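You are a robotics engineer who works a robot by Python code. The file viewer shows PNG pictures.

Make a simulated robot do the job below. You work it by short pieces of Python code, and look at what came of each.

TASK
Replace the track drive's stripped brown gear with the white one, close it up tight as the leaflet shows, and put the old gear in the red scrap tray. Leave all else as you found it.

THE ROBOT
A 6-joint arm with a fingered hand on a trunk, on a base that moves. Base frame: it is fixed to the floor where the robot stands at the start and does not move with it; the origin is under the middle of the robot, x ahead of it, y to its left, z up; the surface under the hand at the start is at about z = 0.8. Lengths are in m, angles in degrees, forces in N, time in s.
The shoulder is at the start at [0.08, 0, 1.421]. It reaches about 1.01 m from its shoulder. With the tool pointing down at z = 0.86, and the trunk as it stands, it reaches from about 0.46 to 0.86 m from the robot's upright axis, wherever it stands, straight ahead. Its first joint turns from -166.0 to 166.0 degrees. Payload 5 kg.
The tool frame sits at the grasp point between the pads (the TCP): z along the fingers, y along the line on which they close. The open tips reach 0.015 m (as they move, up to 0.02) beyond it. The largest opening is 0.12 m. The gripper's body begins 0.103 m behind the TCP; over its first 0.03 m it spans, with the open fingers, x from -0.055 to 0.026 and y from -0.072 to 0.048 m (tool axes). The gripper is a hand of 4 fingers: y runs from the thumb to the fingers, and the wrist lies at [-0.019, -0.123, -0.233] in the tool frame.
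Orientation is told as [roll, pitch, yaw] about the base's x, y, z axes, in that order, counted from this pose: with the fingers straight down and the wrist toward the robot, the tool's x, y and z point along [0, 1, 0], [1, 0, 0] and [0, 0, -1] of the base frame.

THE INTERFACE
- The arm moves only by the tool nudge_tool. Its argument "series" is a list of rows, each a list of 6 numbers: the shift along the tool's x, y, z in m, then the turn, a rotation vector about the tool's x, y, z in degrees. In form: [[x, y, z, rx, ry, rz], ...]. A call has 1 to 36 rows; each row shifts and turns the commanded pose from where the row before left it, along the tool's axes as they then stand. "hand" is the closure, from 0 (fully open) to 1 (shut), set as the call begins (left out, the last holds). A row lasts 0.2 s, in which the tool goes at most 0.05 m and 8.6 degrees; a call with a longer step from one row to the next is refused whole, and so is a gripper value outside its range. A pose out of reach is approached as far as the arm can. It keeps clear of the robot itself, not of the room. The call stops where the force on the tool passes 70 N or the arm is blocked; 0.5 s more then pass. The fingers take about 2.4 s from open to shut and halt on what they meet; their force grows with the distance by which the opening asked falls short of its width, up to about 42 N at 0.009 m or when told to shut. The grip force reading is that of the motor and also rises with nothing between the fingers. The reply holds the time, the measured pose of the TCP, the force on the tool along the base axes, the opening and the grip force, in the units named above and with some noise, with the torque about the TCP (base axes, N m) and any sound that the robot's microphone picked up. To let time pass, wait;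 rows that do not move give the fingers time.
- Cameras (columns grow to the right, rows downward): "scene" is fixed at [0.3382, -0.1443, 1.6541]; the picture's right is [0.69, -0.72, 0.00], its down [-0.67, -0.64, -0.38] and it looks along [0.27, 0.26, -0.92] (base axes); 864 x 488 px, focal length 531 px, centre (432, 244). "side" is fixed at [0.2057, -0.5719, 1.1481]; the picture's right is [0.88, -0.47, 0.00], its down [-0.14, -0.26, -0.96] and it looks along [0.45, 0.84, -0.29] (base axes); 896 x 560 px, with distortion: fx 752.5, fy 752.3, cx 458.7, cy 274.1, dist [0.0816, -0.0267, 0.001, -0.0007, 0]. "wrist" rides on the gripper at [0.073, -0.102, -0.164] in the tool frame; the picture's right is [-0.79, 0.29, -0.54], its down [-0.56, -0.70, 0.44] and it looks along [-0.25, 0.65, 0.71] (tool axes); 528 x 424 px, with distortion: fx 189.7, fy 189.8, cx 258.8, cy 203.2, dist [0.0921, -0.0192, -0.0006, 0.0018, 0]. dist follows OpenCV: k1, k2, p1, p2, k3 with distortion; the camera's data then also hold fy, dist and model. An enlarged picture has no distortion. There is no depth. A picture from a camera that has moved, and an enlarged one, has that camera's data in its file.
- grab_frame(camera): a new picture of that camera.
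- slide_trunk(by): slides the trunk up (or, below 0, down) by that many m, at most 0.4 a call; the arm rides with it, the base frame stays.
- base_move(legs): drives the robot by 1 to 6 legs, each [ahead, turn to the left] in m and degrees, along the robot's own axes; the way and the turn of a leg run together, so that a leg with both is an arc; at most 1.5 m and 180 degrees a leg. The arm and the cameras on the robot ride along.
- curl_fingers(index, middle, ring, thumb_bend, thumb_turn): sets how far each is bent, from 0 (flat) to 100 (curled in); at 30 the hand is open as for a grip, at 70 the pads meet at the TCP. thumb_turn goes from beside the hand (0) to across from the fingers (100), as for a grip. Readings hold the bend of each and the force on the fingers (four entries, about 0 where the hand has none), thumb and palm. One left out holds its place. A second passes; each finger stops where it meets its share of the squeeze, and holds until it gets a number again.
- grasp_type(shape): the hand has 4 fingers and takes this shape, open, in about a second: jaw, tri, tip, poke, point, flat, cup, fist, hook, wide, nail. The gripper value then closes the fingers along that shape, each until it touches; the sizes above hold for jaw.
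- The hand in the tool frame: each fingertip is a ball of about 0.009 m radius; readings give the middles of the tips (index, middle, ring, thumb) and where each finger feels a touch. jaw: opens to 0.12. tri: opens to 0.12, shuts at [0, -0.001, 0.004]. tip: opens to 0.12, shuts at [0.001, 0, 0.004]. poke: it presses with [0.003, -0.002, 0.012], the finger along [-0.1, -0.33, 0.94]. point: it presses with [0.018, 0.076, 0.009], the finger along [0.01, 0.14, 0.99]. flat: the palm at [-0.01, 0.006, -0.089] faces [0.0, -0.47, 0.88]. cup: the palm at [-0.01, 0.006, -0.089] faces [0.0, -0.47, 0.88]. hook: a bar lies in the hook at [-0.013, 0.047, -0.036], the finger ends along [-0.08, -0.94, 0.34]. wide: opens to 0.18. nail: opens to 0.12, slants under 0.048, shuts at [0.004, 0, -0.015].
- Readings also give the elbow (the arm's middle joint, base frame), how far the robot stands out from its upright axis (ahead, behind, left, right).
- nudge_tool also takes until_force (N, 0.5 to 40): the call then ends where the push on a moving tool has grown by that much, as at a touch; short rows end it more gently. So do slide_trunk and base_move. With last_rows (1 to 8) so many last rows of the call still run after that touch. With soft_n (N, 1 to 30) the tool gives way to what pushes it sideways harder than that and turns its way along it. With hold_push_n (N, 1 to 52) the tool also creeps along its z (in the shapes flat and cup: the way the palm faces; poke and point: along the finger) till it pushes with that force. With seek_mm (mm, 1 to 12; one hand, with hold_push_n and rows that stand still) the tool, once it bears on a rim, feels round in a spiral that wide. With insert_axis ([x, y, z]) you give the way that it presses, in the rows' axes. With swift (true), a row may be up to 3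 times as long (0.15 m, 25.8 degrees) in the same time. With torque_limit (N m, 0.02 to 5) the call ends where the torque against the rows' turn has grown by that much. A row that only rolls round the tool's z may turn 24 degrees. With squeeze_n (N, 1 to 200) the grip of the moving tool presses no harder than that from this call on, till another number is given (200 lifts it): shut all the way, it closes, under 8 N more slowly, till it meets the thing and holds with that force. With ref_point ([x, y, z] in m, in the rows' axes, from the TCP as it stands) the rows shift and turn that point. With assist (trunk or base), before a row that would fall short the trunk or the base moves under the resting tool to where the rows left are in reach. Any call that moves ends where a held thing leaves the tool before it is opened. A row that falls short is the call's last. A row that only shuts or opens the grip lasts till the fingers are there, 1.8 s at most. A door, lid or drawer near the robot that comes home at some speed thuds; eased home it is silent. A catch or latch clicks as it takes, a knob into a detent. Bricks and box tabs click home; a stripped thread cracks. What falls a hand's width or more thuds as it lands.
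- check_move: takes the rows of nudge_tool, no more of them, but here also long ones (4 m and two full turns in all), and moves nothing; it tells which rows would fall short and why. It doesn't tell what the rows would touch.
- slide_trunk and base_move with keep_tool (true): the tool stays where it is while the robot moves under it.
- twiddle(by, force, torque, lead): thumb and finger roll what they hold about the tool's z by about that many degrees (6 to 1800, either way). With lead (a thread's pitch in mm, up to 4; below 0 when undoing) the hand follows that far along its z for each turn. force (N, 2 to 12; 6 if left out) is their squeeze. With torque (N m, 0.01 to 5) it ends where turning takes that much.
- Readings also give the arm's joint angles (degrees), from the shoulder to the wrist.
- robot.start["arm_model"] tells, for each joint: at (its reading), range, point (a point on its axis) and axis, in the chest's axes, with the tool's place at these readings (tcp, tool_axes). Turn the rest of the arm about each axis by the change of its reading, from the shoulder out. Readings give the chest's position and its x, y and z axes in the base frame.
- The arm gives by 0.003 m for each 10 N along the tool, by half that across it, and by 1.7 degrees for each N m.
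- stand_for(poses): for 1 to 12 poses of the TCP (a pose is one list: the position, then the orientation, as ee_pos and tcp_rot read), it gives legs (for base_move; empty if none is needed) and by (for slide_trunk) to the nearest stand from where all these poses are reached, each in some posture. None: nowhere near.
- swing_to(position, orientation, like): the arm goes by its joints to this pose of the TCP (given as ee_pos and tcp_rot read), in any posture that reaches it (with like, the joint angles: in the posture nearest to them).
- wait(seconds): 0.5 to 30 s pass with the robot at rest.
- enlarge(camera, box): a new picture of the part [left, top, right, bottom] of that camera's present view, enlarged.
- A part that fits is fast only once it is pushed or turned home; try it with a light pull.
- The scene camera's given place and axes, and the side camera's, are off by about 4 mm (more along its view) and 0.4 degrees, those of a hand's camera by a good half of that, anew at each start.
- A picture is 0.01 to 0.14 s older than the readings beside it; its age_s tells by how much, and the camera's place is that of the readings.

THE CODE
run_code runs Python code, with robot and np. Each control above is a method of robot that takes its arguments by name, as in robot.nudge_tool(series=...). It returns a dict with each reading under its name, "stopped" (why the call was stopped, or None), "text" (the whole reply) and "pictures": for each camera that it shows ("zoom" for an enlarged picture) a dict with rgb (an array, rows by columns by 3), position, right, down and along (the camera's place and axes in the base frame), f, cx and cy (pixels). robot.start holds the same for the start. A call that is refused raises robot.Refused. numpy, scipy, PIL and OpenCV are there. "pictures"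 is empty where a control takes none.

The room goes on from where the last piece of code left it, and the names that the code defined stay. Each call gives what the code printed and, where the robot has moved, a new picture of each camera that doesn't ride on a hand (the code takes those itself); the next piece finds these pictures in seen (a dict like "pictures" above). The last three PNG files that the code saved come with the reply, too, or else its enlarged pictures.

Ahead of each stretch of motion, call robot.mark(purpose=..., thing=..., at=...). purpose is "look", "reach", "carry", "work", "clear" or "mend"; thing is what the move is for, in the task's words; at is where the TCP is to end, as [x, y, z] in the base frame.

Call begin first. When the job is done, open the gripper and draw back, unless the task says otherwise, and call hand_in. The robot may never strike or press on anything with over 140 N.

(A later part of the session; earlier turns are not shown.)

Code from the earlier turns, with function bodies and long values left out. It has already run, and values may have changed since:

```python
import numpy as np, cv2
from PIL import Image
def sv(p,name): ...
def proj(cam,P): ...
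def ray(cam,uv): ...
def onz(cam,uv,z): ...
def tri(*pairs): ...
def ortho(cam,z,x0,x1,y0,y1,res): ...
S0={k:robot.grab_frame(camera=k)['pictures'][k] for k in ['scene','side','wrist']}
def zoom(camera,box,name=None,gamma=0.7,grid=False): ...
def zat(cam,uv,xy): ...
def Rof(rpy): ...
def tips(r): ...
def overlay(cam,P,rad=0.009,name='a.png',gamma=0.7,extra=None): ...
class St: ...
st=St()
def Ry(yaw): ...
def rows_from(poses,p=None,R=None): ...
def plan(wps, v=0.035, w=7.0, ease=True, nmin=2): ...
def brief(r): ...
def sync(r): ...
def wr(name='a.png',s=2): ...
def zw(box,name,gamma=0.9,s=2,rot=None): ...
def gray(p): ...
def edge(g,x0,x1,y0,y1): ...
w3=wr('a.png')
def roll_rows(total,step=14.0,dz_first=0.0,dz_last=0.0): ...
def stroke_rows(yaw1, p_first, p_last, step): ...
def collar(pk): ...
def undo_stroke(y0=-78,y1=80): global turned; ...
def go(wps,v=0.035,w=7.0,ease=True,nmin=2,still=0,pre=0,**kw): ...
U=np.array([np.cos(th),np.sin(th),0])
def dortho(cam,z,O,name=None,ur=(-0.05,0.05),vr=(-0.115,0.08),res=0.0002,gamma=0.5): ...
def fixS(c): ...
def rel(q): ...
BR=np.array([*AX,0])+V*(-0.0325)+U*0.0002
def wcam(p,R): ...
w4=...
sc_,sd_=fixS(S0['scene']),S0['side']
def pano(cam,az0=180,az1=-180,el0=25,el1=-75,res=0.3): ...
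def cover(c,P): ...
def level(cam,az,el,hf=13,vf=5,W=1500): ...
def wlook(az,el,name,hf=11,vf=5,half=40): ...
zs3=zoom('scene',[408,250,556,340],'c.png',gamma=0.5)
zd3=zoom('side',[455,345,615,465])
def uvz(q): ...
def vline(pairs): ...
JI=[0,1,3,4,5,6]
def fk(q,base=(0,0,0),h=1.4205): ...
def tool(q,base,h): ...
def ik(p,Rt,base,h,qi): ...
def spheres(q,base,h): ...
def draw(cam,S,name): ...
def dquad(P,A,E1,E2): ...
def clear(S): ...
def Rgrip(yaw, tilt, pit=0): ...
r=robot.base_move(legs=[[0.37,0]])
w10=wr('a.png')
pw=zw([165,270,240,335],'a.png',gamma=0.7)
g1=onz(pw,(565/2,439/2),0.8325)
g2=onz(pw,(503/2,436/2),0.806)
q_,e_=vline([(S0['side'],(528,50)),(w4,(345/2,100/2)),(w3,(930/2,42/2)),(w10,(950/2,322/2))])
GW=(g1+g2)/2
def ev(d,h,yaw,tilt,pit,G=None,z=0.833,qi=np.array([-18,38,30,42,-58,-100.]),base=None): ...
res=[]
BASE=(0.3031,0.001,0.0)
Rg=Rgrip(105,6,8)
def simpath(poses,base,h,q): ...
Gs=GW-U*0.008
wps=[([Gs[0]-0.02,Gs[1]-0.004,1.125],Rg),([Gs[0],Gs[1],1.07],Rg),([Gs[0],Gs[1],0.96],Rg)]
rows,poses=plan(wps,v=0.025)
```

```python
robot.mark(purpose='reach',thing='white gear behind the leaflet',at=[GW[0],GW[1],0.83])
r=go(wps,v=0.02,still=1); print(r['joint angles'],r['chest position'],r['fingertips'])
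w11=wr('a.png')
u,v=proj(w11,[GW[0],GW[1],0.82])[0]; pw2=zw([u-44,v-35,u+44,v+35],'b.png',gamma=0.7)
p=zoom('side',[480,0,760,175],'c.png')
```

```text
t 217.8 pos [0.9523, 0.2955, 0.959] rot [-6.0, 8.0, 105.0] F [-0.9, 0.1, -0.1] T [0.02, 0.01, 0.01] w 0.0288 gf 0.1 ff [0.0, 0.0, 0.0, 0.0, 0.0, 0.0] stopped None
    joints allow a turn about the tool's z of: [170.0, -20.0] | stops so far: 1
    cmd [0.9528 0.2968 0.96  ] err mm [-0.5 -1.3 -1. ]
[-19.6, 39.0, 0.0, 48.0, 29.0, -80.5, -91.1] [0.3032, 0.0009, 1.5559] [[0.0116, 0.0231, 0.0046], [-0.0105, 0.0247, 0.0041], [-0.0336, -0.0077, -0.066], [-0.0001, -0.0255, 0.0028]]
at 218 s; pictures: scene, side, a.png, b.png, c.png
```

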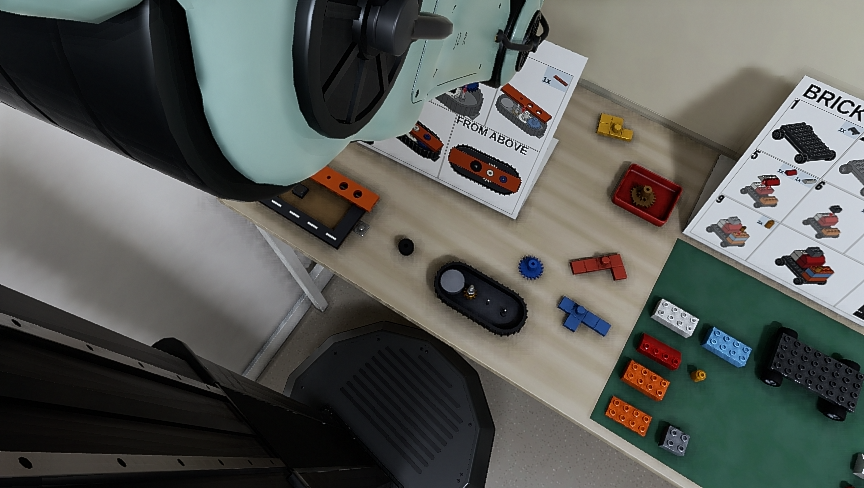

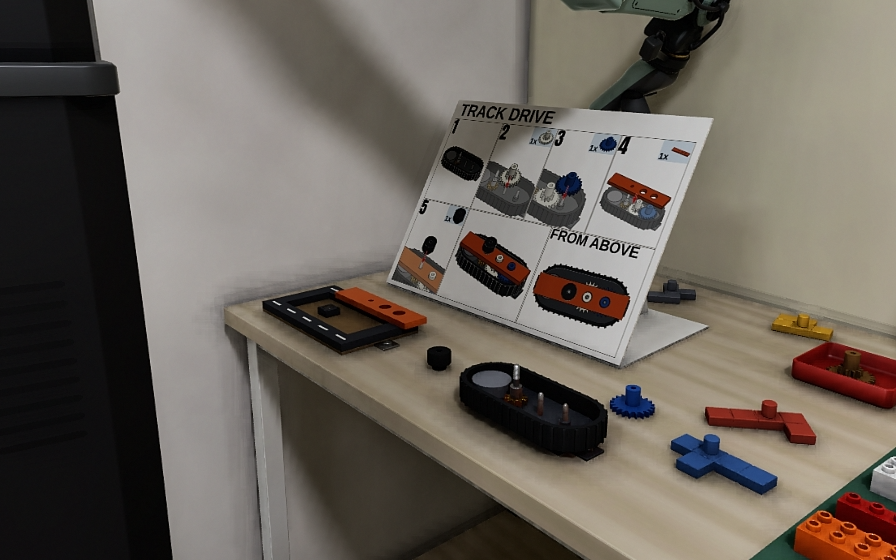

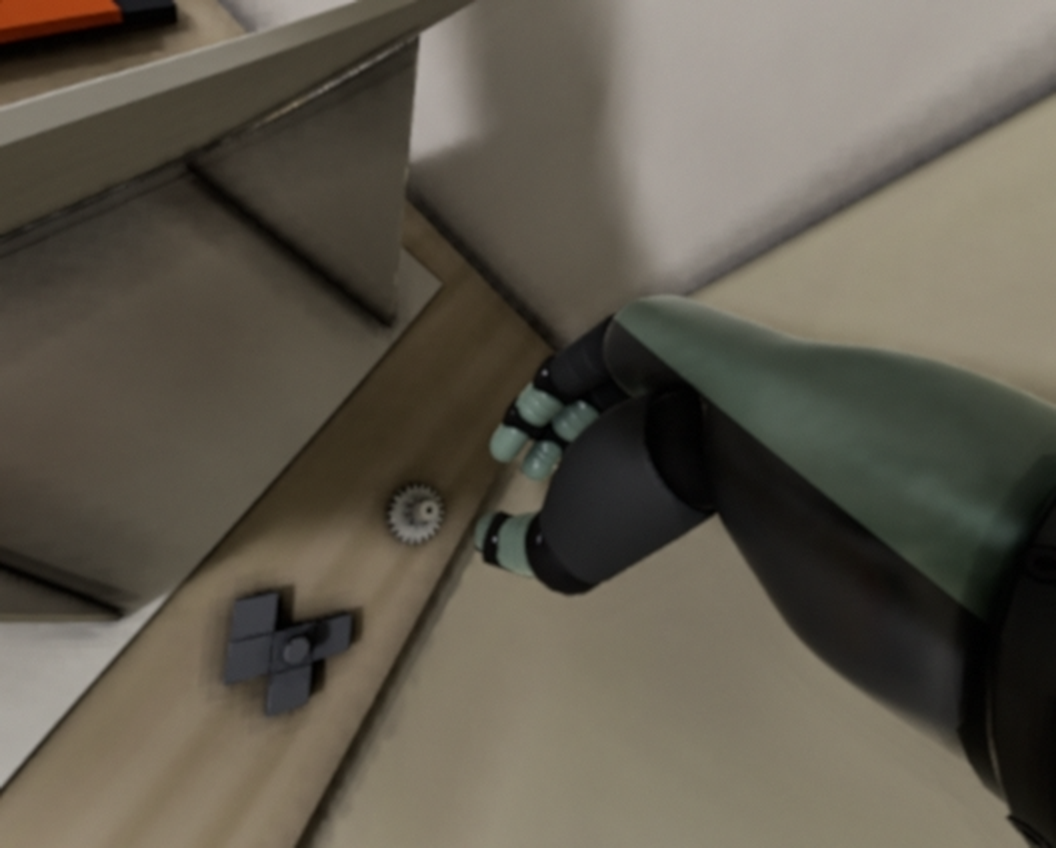

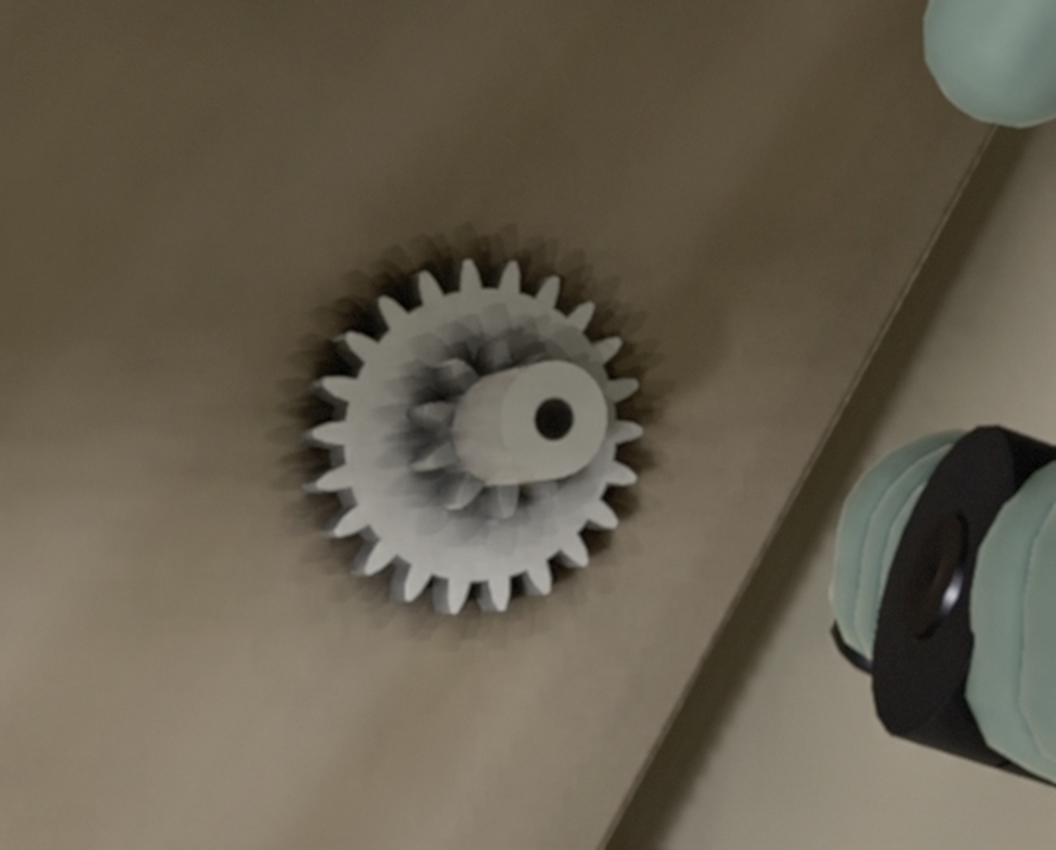

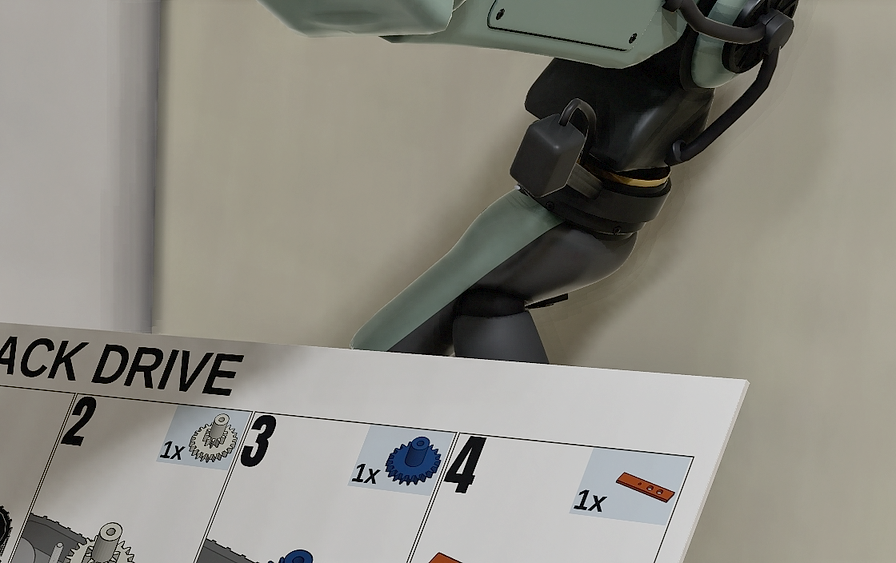

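```python
g1=onz(pw2,(553/2,418/2),0.832); g2=onz(pw2,(477/2,437/2),0.806); print(g1,g2,tri((pw,(565/2,439/2)),(pw2,(553/2,418/2))))
GW=(g1+g2)/2; GW[2]=0
# the hub's axis should pass between the pads, 4 mm down the tool's z
off=Rg@np.array([0,0,0.004]); TW=GW-np.array([off[0],off[1],0]); print(TW)
for h in (1.474,1.477,1.48):
    q,e,c=ev(0.3031,h,105,6,8,G=TW,z=0.830); print(h,q.round(0),round(e,4),[(k,round(float(v),3)) for k,v in c[:4]])
wps=[([TW[0],TW[1],0.93],Rg),([TW[0],TW[1],0.908],Rg)]
rows,poses=plan(wps,v=0.008); t=robot.check_move(series=rows)['text']; print(t)
if t.startswith('every'):
    r=go(wps,v=0.008,still=1,until_force=5); print(r['joint angles'],r['chest position'])
    if not r['stopped']:
        r=robot.slide_trunk(by=-0.045,until_force=4); brief(r); st.last=r; st.p=st.p+np.array([0,0,-0.045]); print(r['joint angles'],r['chest position'])
    w12=wr('a.png')
    u,v=proj(w12,[GW[0],GW[1],0.83])[0]; pw3=zw([u-44,v-35,u+44,v+35],'b.png',gamma=0.7)
    p=zoom('side',[520,0,760,150],'c.png')
    print([(k,round(float(v),3)) for k,v in clear(spheres(np.array(r['joint angles'])[JI],BASE,r['chest position'][2]))[:4]])
```

```text
[0.95950771 0.29884106 0.832     ] [0.95980581 0.29824904 0.806     ] (array([0.95870447, 0.29765472, 0.83620778]), [0.33, 0.33])
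[0.9591096  0.29897161 0.        ]
1.474 [-20.  45.  27.  31. -68. -98.] 0.0 [('leaf:fore', 0.009), ('wall:flange', 0.022), ('wall:palm', 0.022), ('wall:wrist', 0.025)]
1.477 [-20.  46.  25.  31. -67. -99.] 0.0 [('leaf:fore', 0.012), ('wall:flange', 0.022), ('wall:palm', 0.022), ('wall:wrist', 0.025)]
1.48 [ -20.   47.   23.   32.  -66. -100.] 0.0 [('leaf:fore', 0.015), ('wall:flange', 0.022), ('wall:palm', 0.022), ('wall:wrist', 0.024)]
every row is in reach
fingertips at the last pose, as now bent (base frame): [[0.943, 0.317, 0.899], [0.964, 0.324, 0.902], [0.983, 0.307, 0.977], [0.966, 0.275, 0.908]]
t 220.7 pos [0.9594, 0.2987, 0.9075] rot [-6.0, 8.0, 105.1] F [0.4, 0.2, -1.1] T [0.0, -0.02, 0.01] w 0.0288 gf 0.1 ff [0.1, 0.0, 0.1, 0.1, 0.1, 0.1] stopped None
    joints allow a turn about the tool's z of: [150.0, 0.0] | stops so far: 1
    cmd [0.9591 0.299  0.908 ] err mm [ 0.3 -0.3 -0.5]
[-19.5, 46.5, 0.0, 24.2, 31.5, -66.4, -99.7] [0.3031, 0.0009, 1.5559]
t 224.0 pos [0.9579, 0.2982, 0.861] rot [-6.0, 8.0, 105.0] F [0.4, -0.3, 0.3] T [0.02, -0.04, -0.01] w 0.0288 gf 0.1 ff [0.1, 0.0, 0.0, 0.1, 0.0, 0.0] stopped None
    stops so far: 1
[-19.6, 46.8, 0.0, 23.6, 31.6, -66.0, -99.8] [0.3029, -0.0, 1.5116]
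[('wall:flange', 0.022), ('wall:palm', 0.022), ('wall:wrist', 0.025), ('wall:kn', 0.028)]
at 224 s; pictures: scene, side, a.png, b.png, c.png
```

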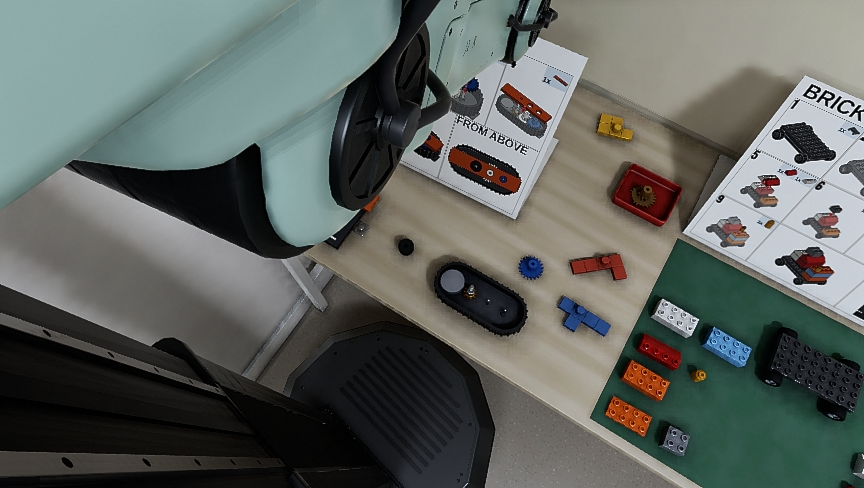

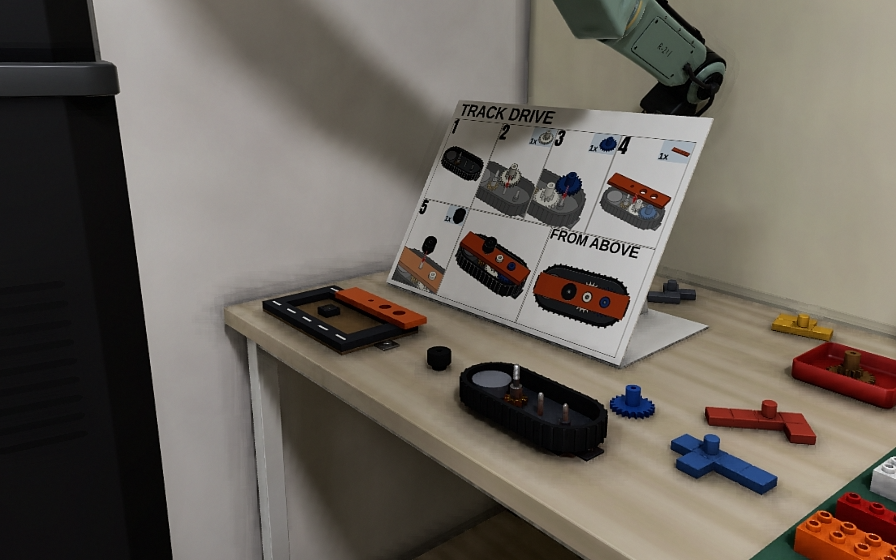

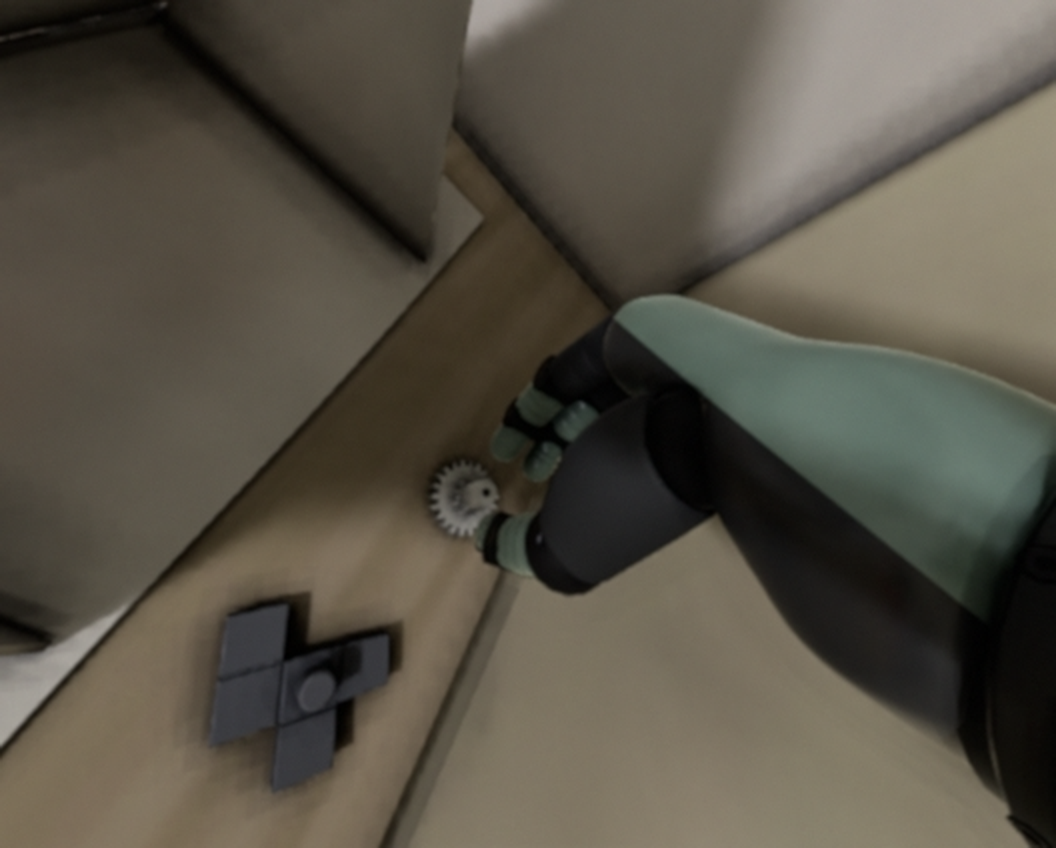

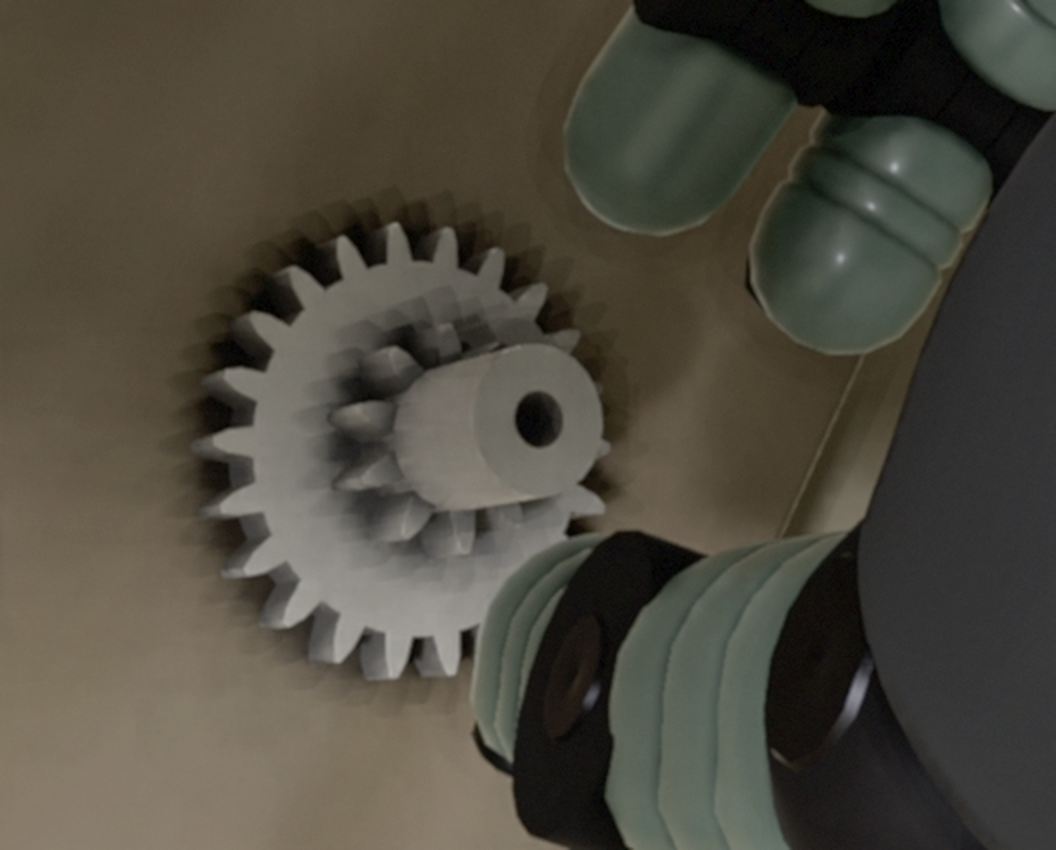

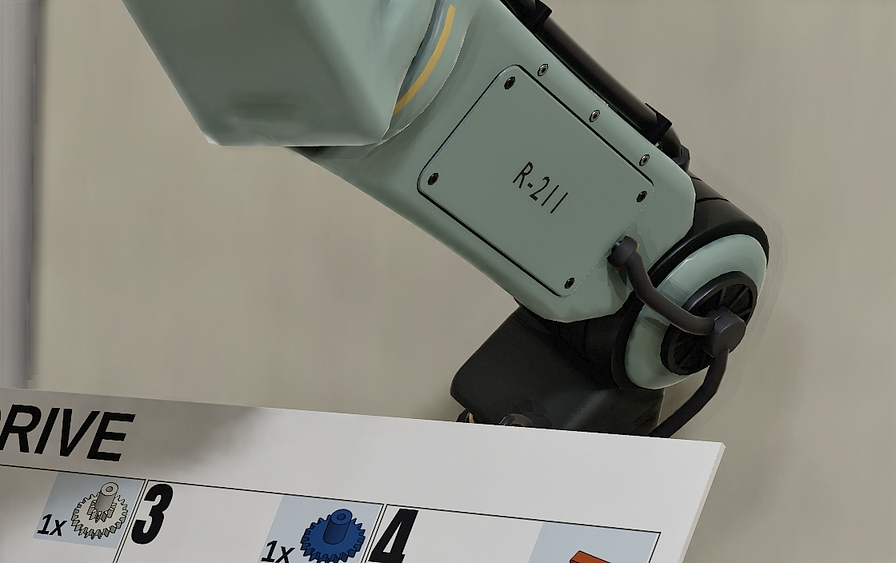

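```python
g1=onz(pw3,(538/2,418/2),0.832); print(g1,onz(pw3,(409/2,446/2),0.806),tri((pw,(565/2,439/2)),(pw2,(553/2,418/2)),(pw3,(538/2,418/2))))
Pm=np.array(st.last['ee_pos']); print('offset of aim from hand',((g1-off)-Pm)[:2]*1000)
r=robot.slide_trunk(by=-0.0305,until_force=2.5); brief(r); st.last=r; st.p=st.p+np.array([0,0,-0.0305]); print(r['joint angles'],r['chest position'],r['fingertips'])
w13=robot.grab_frame(camera='wrist')['pictures']['wrist']
u,v=proj(w13,[GW[0],GW[1],0.825])[0]; pw4=zw([u-44,v-35,u+44,v+35],'b.png',gamma=0.7)
p=zoom('side',[520,0,760,150],'c.png')
print(tips(r).round(4))
```

```text
[0.9595514  0.29913049 0.832     ] [0.95924575 0.29865384 0.806     ] (array([0.95918642, 0.2982235 , 0.83408653]), [0.53, 0.2, 0.33])
offset of aim from hand [1.10424079 1.35705193]
t 226.5 pos [0.9588, 0.2994, 0.8308] rot [-6.0, 8.0, 105.1] F [0.2, -0.1, -0.8] T [0.0, 0.02, 0.0] w 0.0288 gf 0.0 ff [0.0, 0.0, 0.1, 0.0, 0.0, 0.0] stopped None
    stops so far: 1
[-19.6, 46.6, 0.0, 24.3, 31.5, -66.5, -99.6] [0.3043, -0.001, 1.4795] [[0.0116, 0.0231, 0.0046], [-0.0105, 0.0247, 0.0041], [-0.0336, -0.0077, -0.066], [-0.0001, -0.0255, 0.0028]]
[[0.9424 0.3178 0.8219]
 [0.963  0.3254 0.8244]
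 [0.9839 0.3082 0.9003]
 [0.9659 0.2747 0.8316]]
at 227 s; pictures: scene, side, b.png, c.png
```

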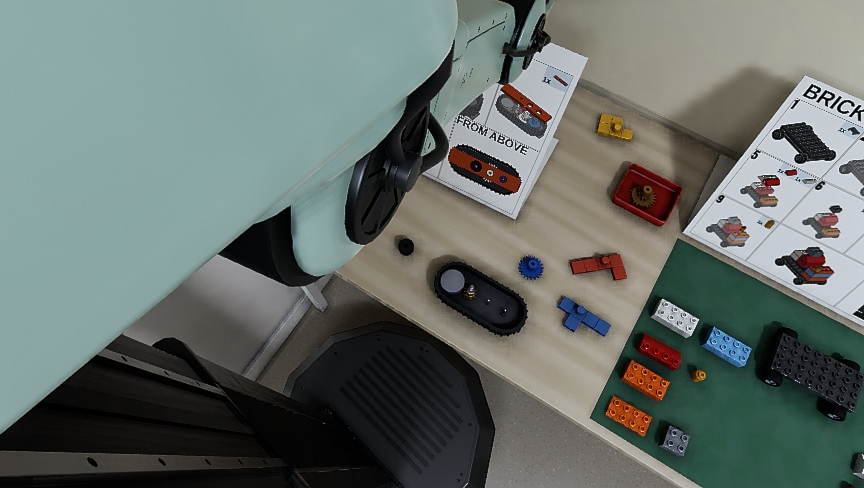

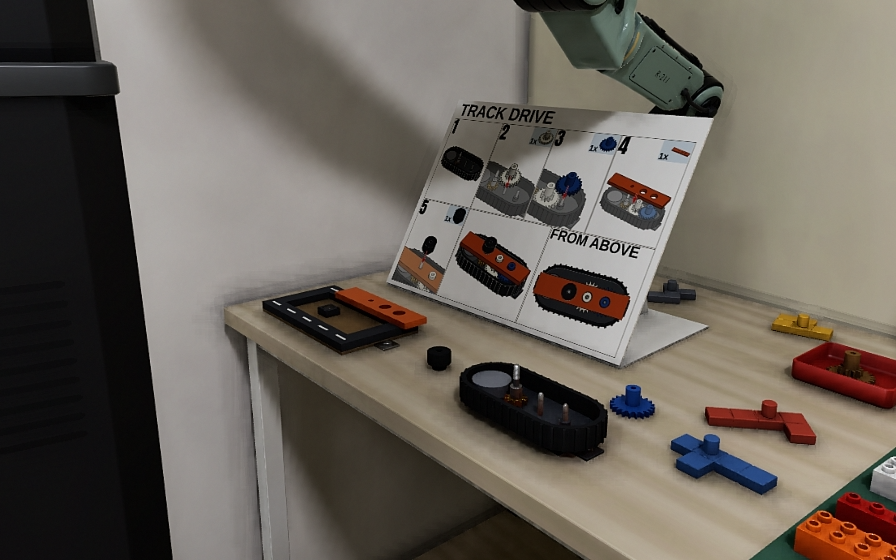

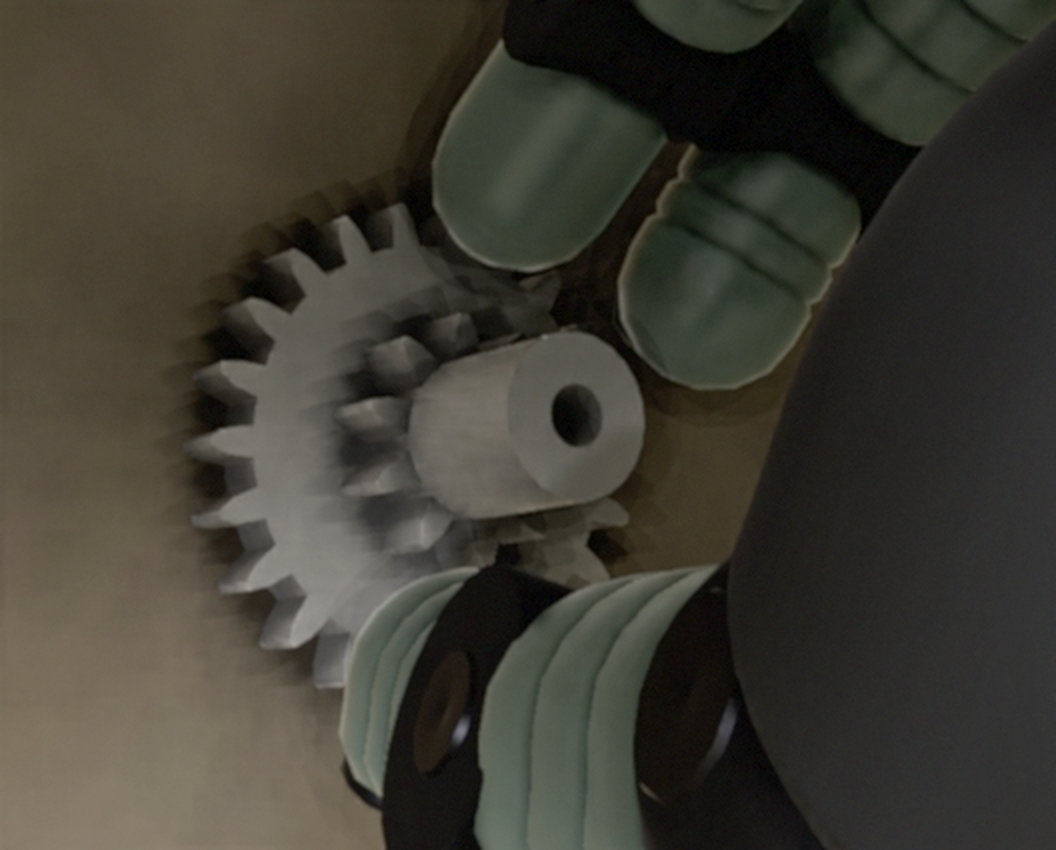

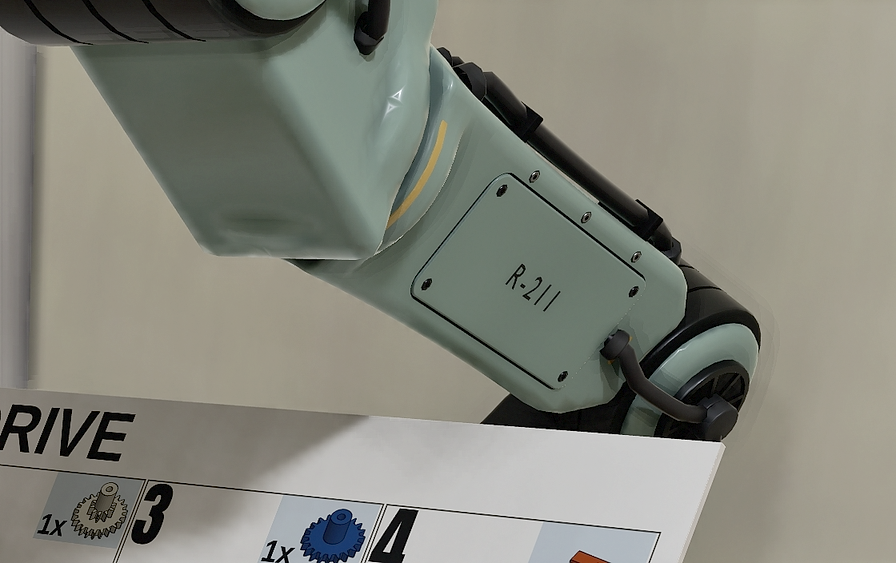

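```python
r=go([(st.p+np.array([0,0,-0.001]),None)],nmin=1,ease=False,still=4,hand=1.0,squeeze_n=7); print(r['fingertips'])
w13=robot.grab_frame(camera='wrist')['pictures']['wrist']
u,v=proj(w13,[GW[0],GW[1],0.825])[0]; BOXW=[u-44,v-35,u+44,v+35]; pw5=zw(BOXW,'a.png',gamma=0.7)
if min(r['finger forces'][4],r['finger forces'][0]+r['finger forces'][1])>1.5:
    robot.mark(purpose='carry',thing='white gear to the track drive',at=[BR[0],BR[1],0.844])
    r=robot.slide_trunk(by=0.076); brief(r); st.last=r; st.p=st.p+np.array([0,0,0.076]); print(r['fingertips'],r['chest position'])
    pw6=zw(BOXW,'b.png',gamma=0.7)
```

```text
t 228.0 pos [0.9595, 0.2989, 0.8307] rot [-6.0, 8.0, 105.1] F [-0.4, 0.6, 0.3] T [0.02, 0.04, 0.02] w 0.0049 gf 7.7 ff [2.2, 1.6, 0.0, 0.0, 3.1, 0.0] stopped None
    mean force: [0.16, -0.09, 0.35] | touch: [[0.0059, 0.0089, 0.011], [-0.0063, 0.0064, 0.0041], -, [-0.0004, -0.0058, 0.0015]] | joints allow a turn about the tool's z of: [150.0, 0.0] | stops so far: 1
    cmd [0.9591 0.299  0.8315] err mm [ 0.4 -0.1 -0.8]
[[0.0107, 0.0091, 0.0045], [-0.0114, 0.0119, 0.0048], [-0.0336, -0.0077, -0.066], [0.0002, -0.0141, 0.0039]]
t 229.5 pos [0.9598, 0.2981, 0.9067] rot [-6.0, 8.0, 105.0] F [0.1, -0.8, -0.6] T [-0.03, 0.04, -0.02] w 0.0047 gf 7.1 ff [3.2, 4.2, 0.0, 0.1, 6.1, 0.0] stopped None
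    touch: [[0.0067, 0.0051, 0.0053], [-0.0057, 0.0061, 0.0041], -, [-0.0002, -0.0049, 0.0023]] | stops so far: 1
[[0.0111, 0.0101, 0.0054], [-0.0114, 0.0119, 0.0048], [-0.0325, -0.0059, -0.078], [-0.0003, -0.0122, 0.0031]] [0.3033, -0.0012, 1.5567]
at 229 s; pictures: scene, side, a.png, b.png
```

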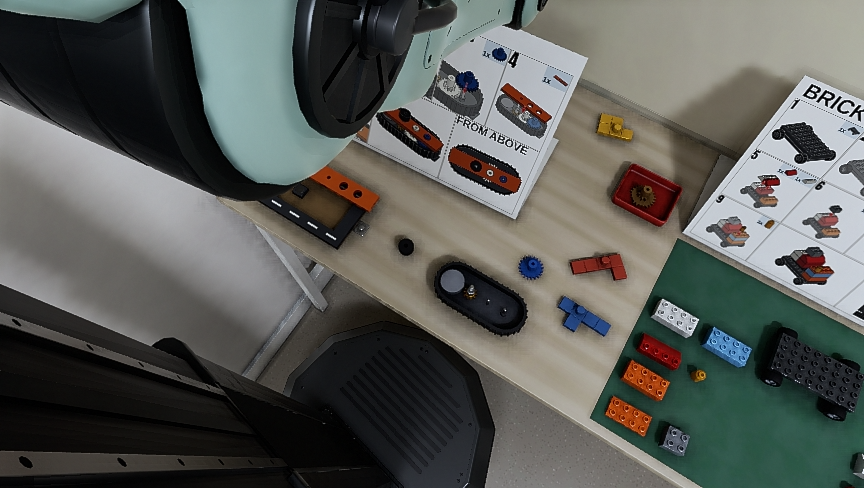

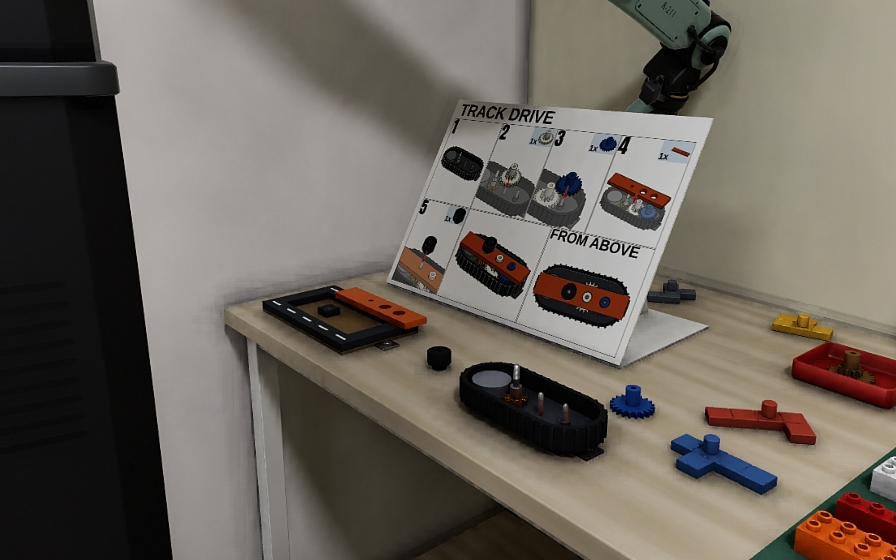

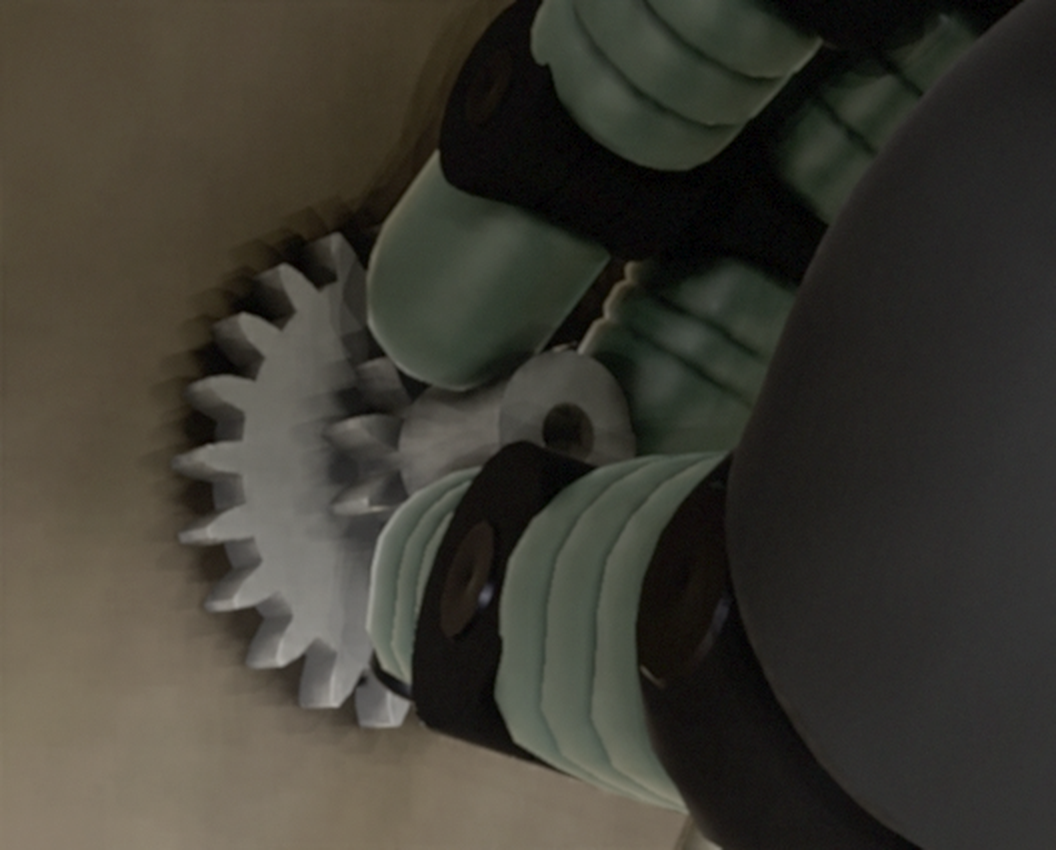

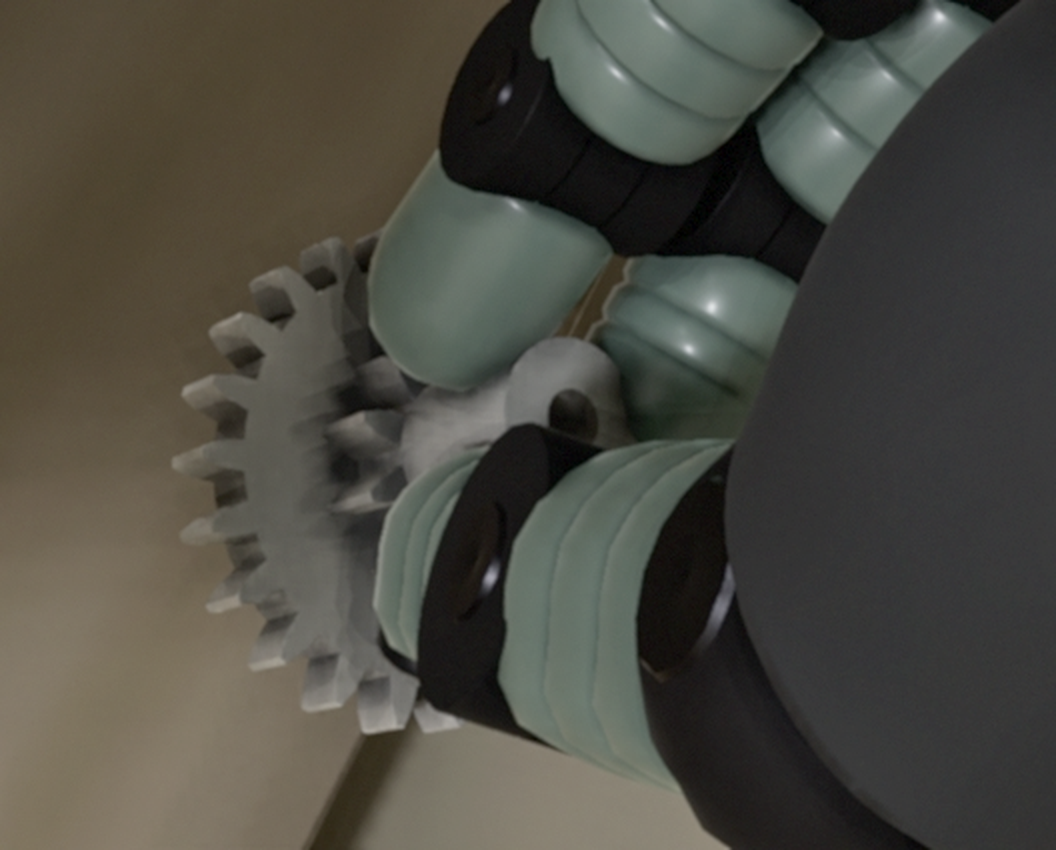

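```python
wps=[([Gs[0],Gs[1],0.97],Rg),([Gs[0],Gs[1],1.07],Rg),([Gs[0]-0.02,Gs[1]-0.008,1.13],Rgrip(100,6,8)),([0.88,0.25,1.145],Rgrip(85,6,8))]
rows,poses=plan(wps,v=0.02); t=robot.check_move(series=rows)['text']; print(t)
q=np.array(r['joint angles'])[JI]; mn=[]
for p_,R_ in poses:
    q,e=ik(p_,R_,BASE,1.556,q); mn.append(round(float(clear(spheres(q,BASE,1.556))[0][1]),3))
print(mn,q.round(0))
if t.startswith('every') and min(mn)>0.018:
    r=go(wps,v=0.02); print(r['fingertips'])
    p=zoom('side',[530,0,700,110],'a.png')
    if not r['stopped'] and r['finger forces'][4]>2:
        r=robot.base_move(legs=[[-0.303,0]]); brief(r); st.last=r; print(r['robot x, y, heading'],r['chest position'],r['chest axes'])
```

```text
every row is in reach
fingertips at the last pose, as now bent (base frame): [[0.869, 0.259, 1.137], [0.892, 0.258, 1.139], [0.905, 0.252, 1.225], [0.879, 0.236, 1.143]]
[0.022, 0.023, 0.025, 0.027, 0.028, 0.028, 0.028, 0.028, 0.027, 0.027, 0.029, 0.035, 0.043, 0.052, 0.065, 0.079, 0.091, 0.098, 0.101] [ -18.   27.  101.   26. -109.  -56.]
t 233.7 pos [0.8794, 0.249, 1.1442] rot [-5.7, 8.2, 85.3] F [-1.1, -0.2, 0.3] T [0.01, -0.04, 0.0] w 0.0047 gf 6.7 ff [3.3, 4.2, 0.1, 0.0, 5.9, 0.0] stopped None
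    touch: [[0.0066, 0.0054, 0.0052], [-0.0058, 0.0064, 0.0041], -, [-0.0001, -0.0052, 0.0025]] | joints allow a turn about the tool's z of: [130.0, -10.0] | stops so far: 1
    cmd [0.88  0.25  1.145] err mm [-0.6 -1.  -0.8]
[[0.0127, 0.0089, 0.0053], [-0.0114, 0.0119, 0.0048], [-0.0325, -0.0059, -0.078], [-0.0003, -0.0122, 0.0031]]
t 236.0 pos [0.5796, 0.2504, 1.1426] rot [-5.7, 8.2, 85.6] F [0.0, -0.3, -0.2] T [0.0, 0.07, -0.01] w 0.0047 gf 6.7 ff [3.2, 4.2, 0.0, 0.0, 5.9, 0.1] stopped None
    touch: [[0.0067, 0.0046, 0.006], [-0.0057, 0.0054, 0.0045], -, [-0.0003, -0.0053, 0.0032]] | stops so far: 1
[0.0022, -0.0028, 0.3] [0.0037, -0.0018, 1.556] [[1.0, 0.0046, -0.0017], [-0.0046, 1.0, -0.0001], [0.0017, 0.0001, 1.0]]
at 236 s; pictures: scene, side, a.png
```

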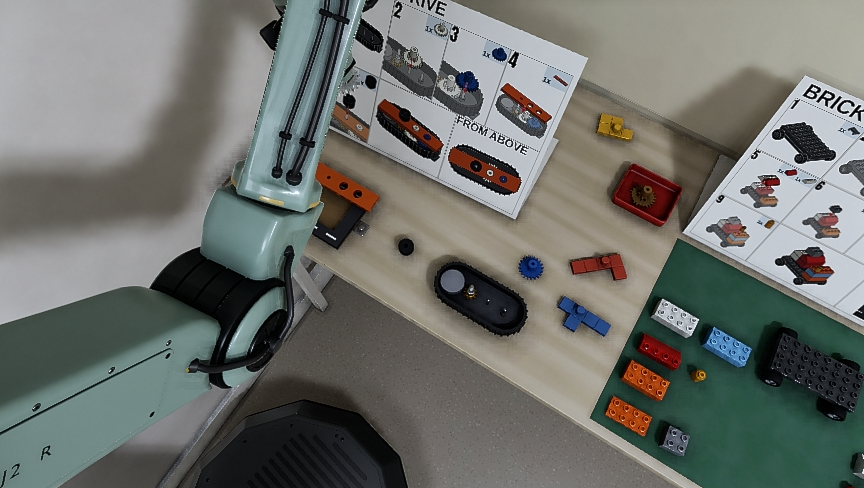

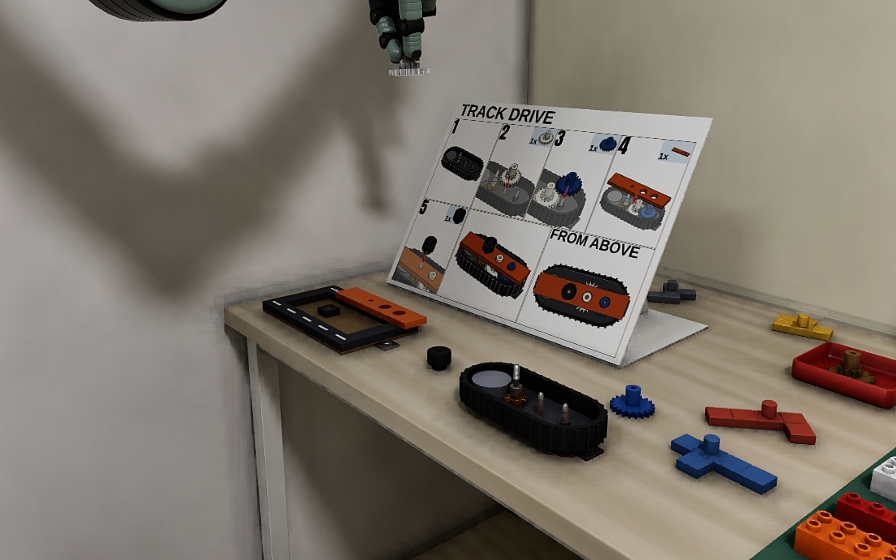

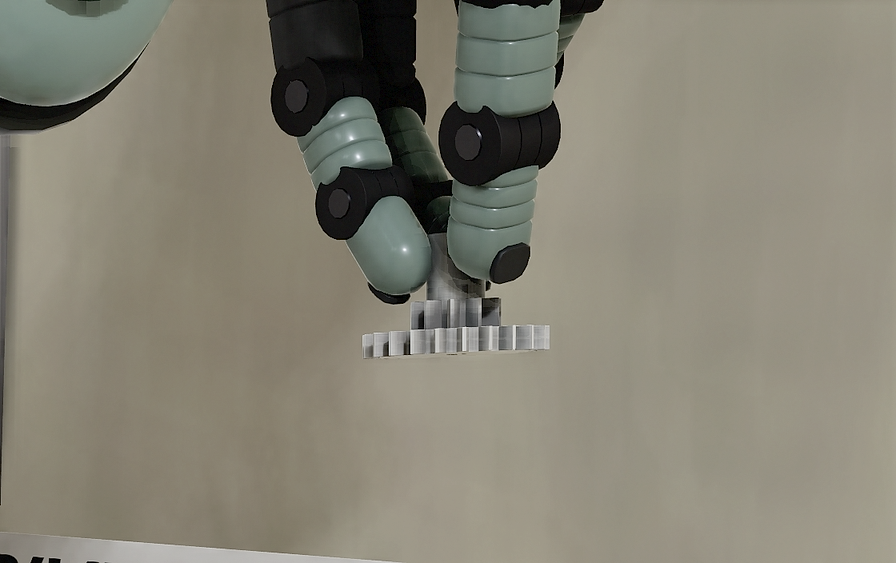

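```python
pA=zoom('side',[365,20,455,90]); rA=st.last
sync(st.last)
r=robot.slide_trunk(by=-0.135); brief(r); st.last=r; sync(r)
PINW=tri((fixS(zs3),(468,271)),(zd3,(476,240)))
Image.fromarray((255*(zd3['rgb']/255.)**0.5).astype(np.uint8)).save('a.png')
R12=Rgrip(12,6,8)
robot.mark(purpose='carry',thing='white gear to its pin in the track drive',at=[BR[0],BR[1],0.843])
wps=[([0.575,0.10,0.965],Rgrip(45,6,8)),([BR[0],BR[1]+0.008,0.915],Rgrip(14,6,8)),([BR[0],BR[1],0.882],R12)]
r=go(wps,v=0.028,w=6,still=2); print(r['fingertips'])
pB=zoom('side',[490,325,610,430],'b.png',gamma=0.6); rB=r
pBw=zw([200,205,290,285],'c.png',gamma=0.7)
```

```text
t 238.2 pos [0.5795, 0.2511, 1.01] rot [-5.8, 8.1, 85.6] F [0.0, -0.1, -0.7] T [0.01, 0.01, 0.0] w 0.0047 gf 7.1 ff [3.3, 4.2, 0.0, 0.0, 5.9, 0.0] stopped None
    touch: [[0.0072, 0.0044, 0.0045], [-0.0058, 0.0057, 0.0042], -, [0.0001, -0.0051, 0.0034]] | stops so far: 1
t 242.1 pos [0.5762, -0.0436, 0.8805] rot [-6.0, 7.8, 12.1] F [-0.6, 0.4, 0.0] T [0.02, -0.01, -0.02] w 0.0043 gf 7.2 ff [2.8, 3.8, 0.0, 0.0, 5.8, 0.1] stopped None
    mean force: [0.09, 0.42, 0.14] | touch: [[0.0061, 0.0052, 0.0061], [-0.0069, 0.0067, 0.0044], -, [0.0003, -0.0053, 0.0026]] | joints allow a turn about the tool's z of: [100.0, -70.0] | stops so far: 1
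    cmd [ 0.5762 -0.042   0.882 ] err mm [ 0.  -1.6 -1.5]
[[0.0127, 0.0089, 0.0053], [-0.0114, 0.0104, 0.004], [-0.0339, -0.0048, -0.0775], [-0.0003, -0.0122, 0.0031]]
at 242 s; pictures: scene, side, a.png, b.png, c.png
```

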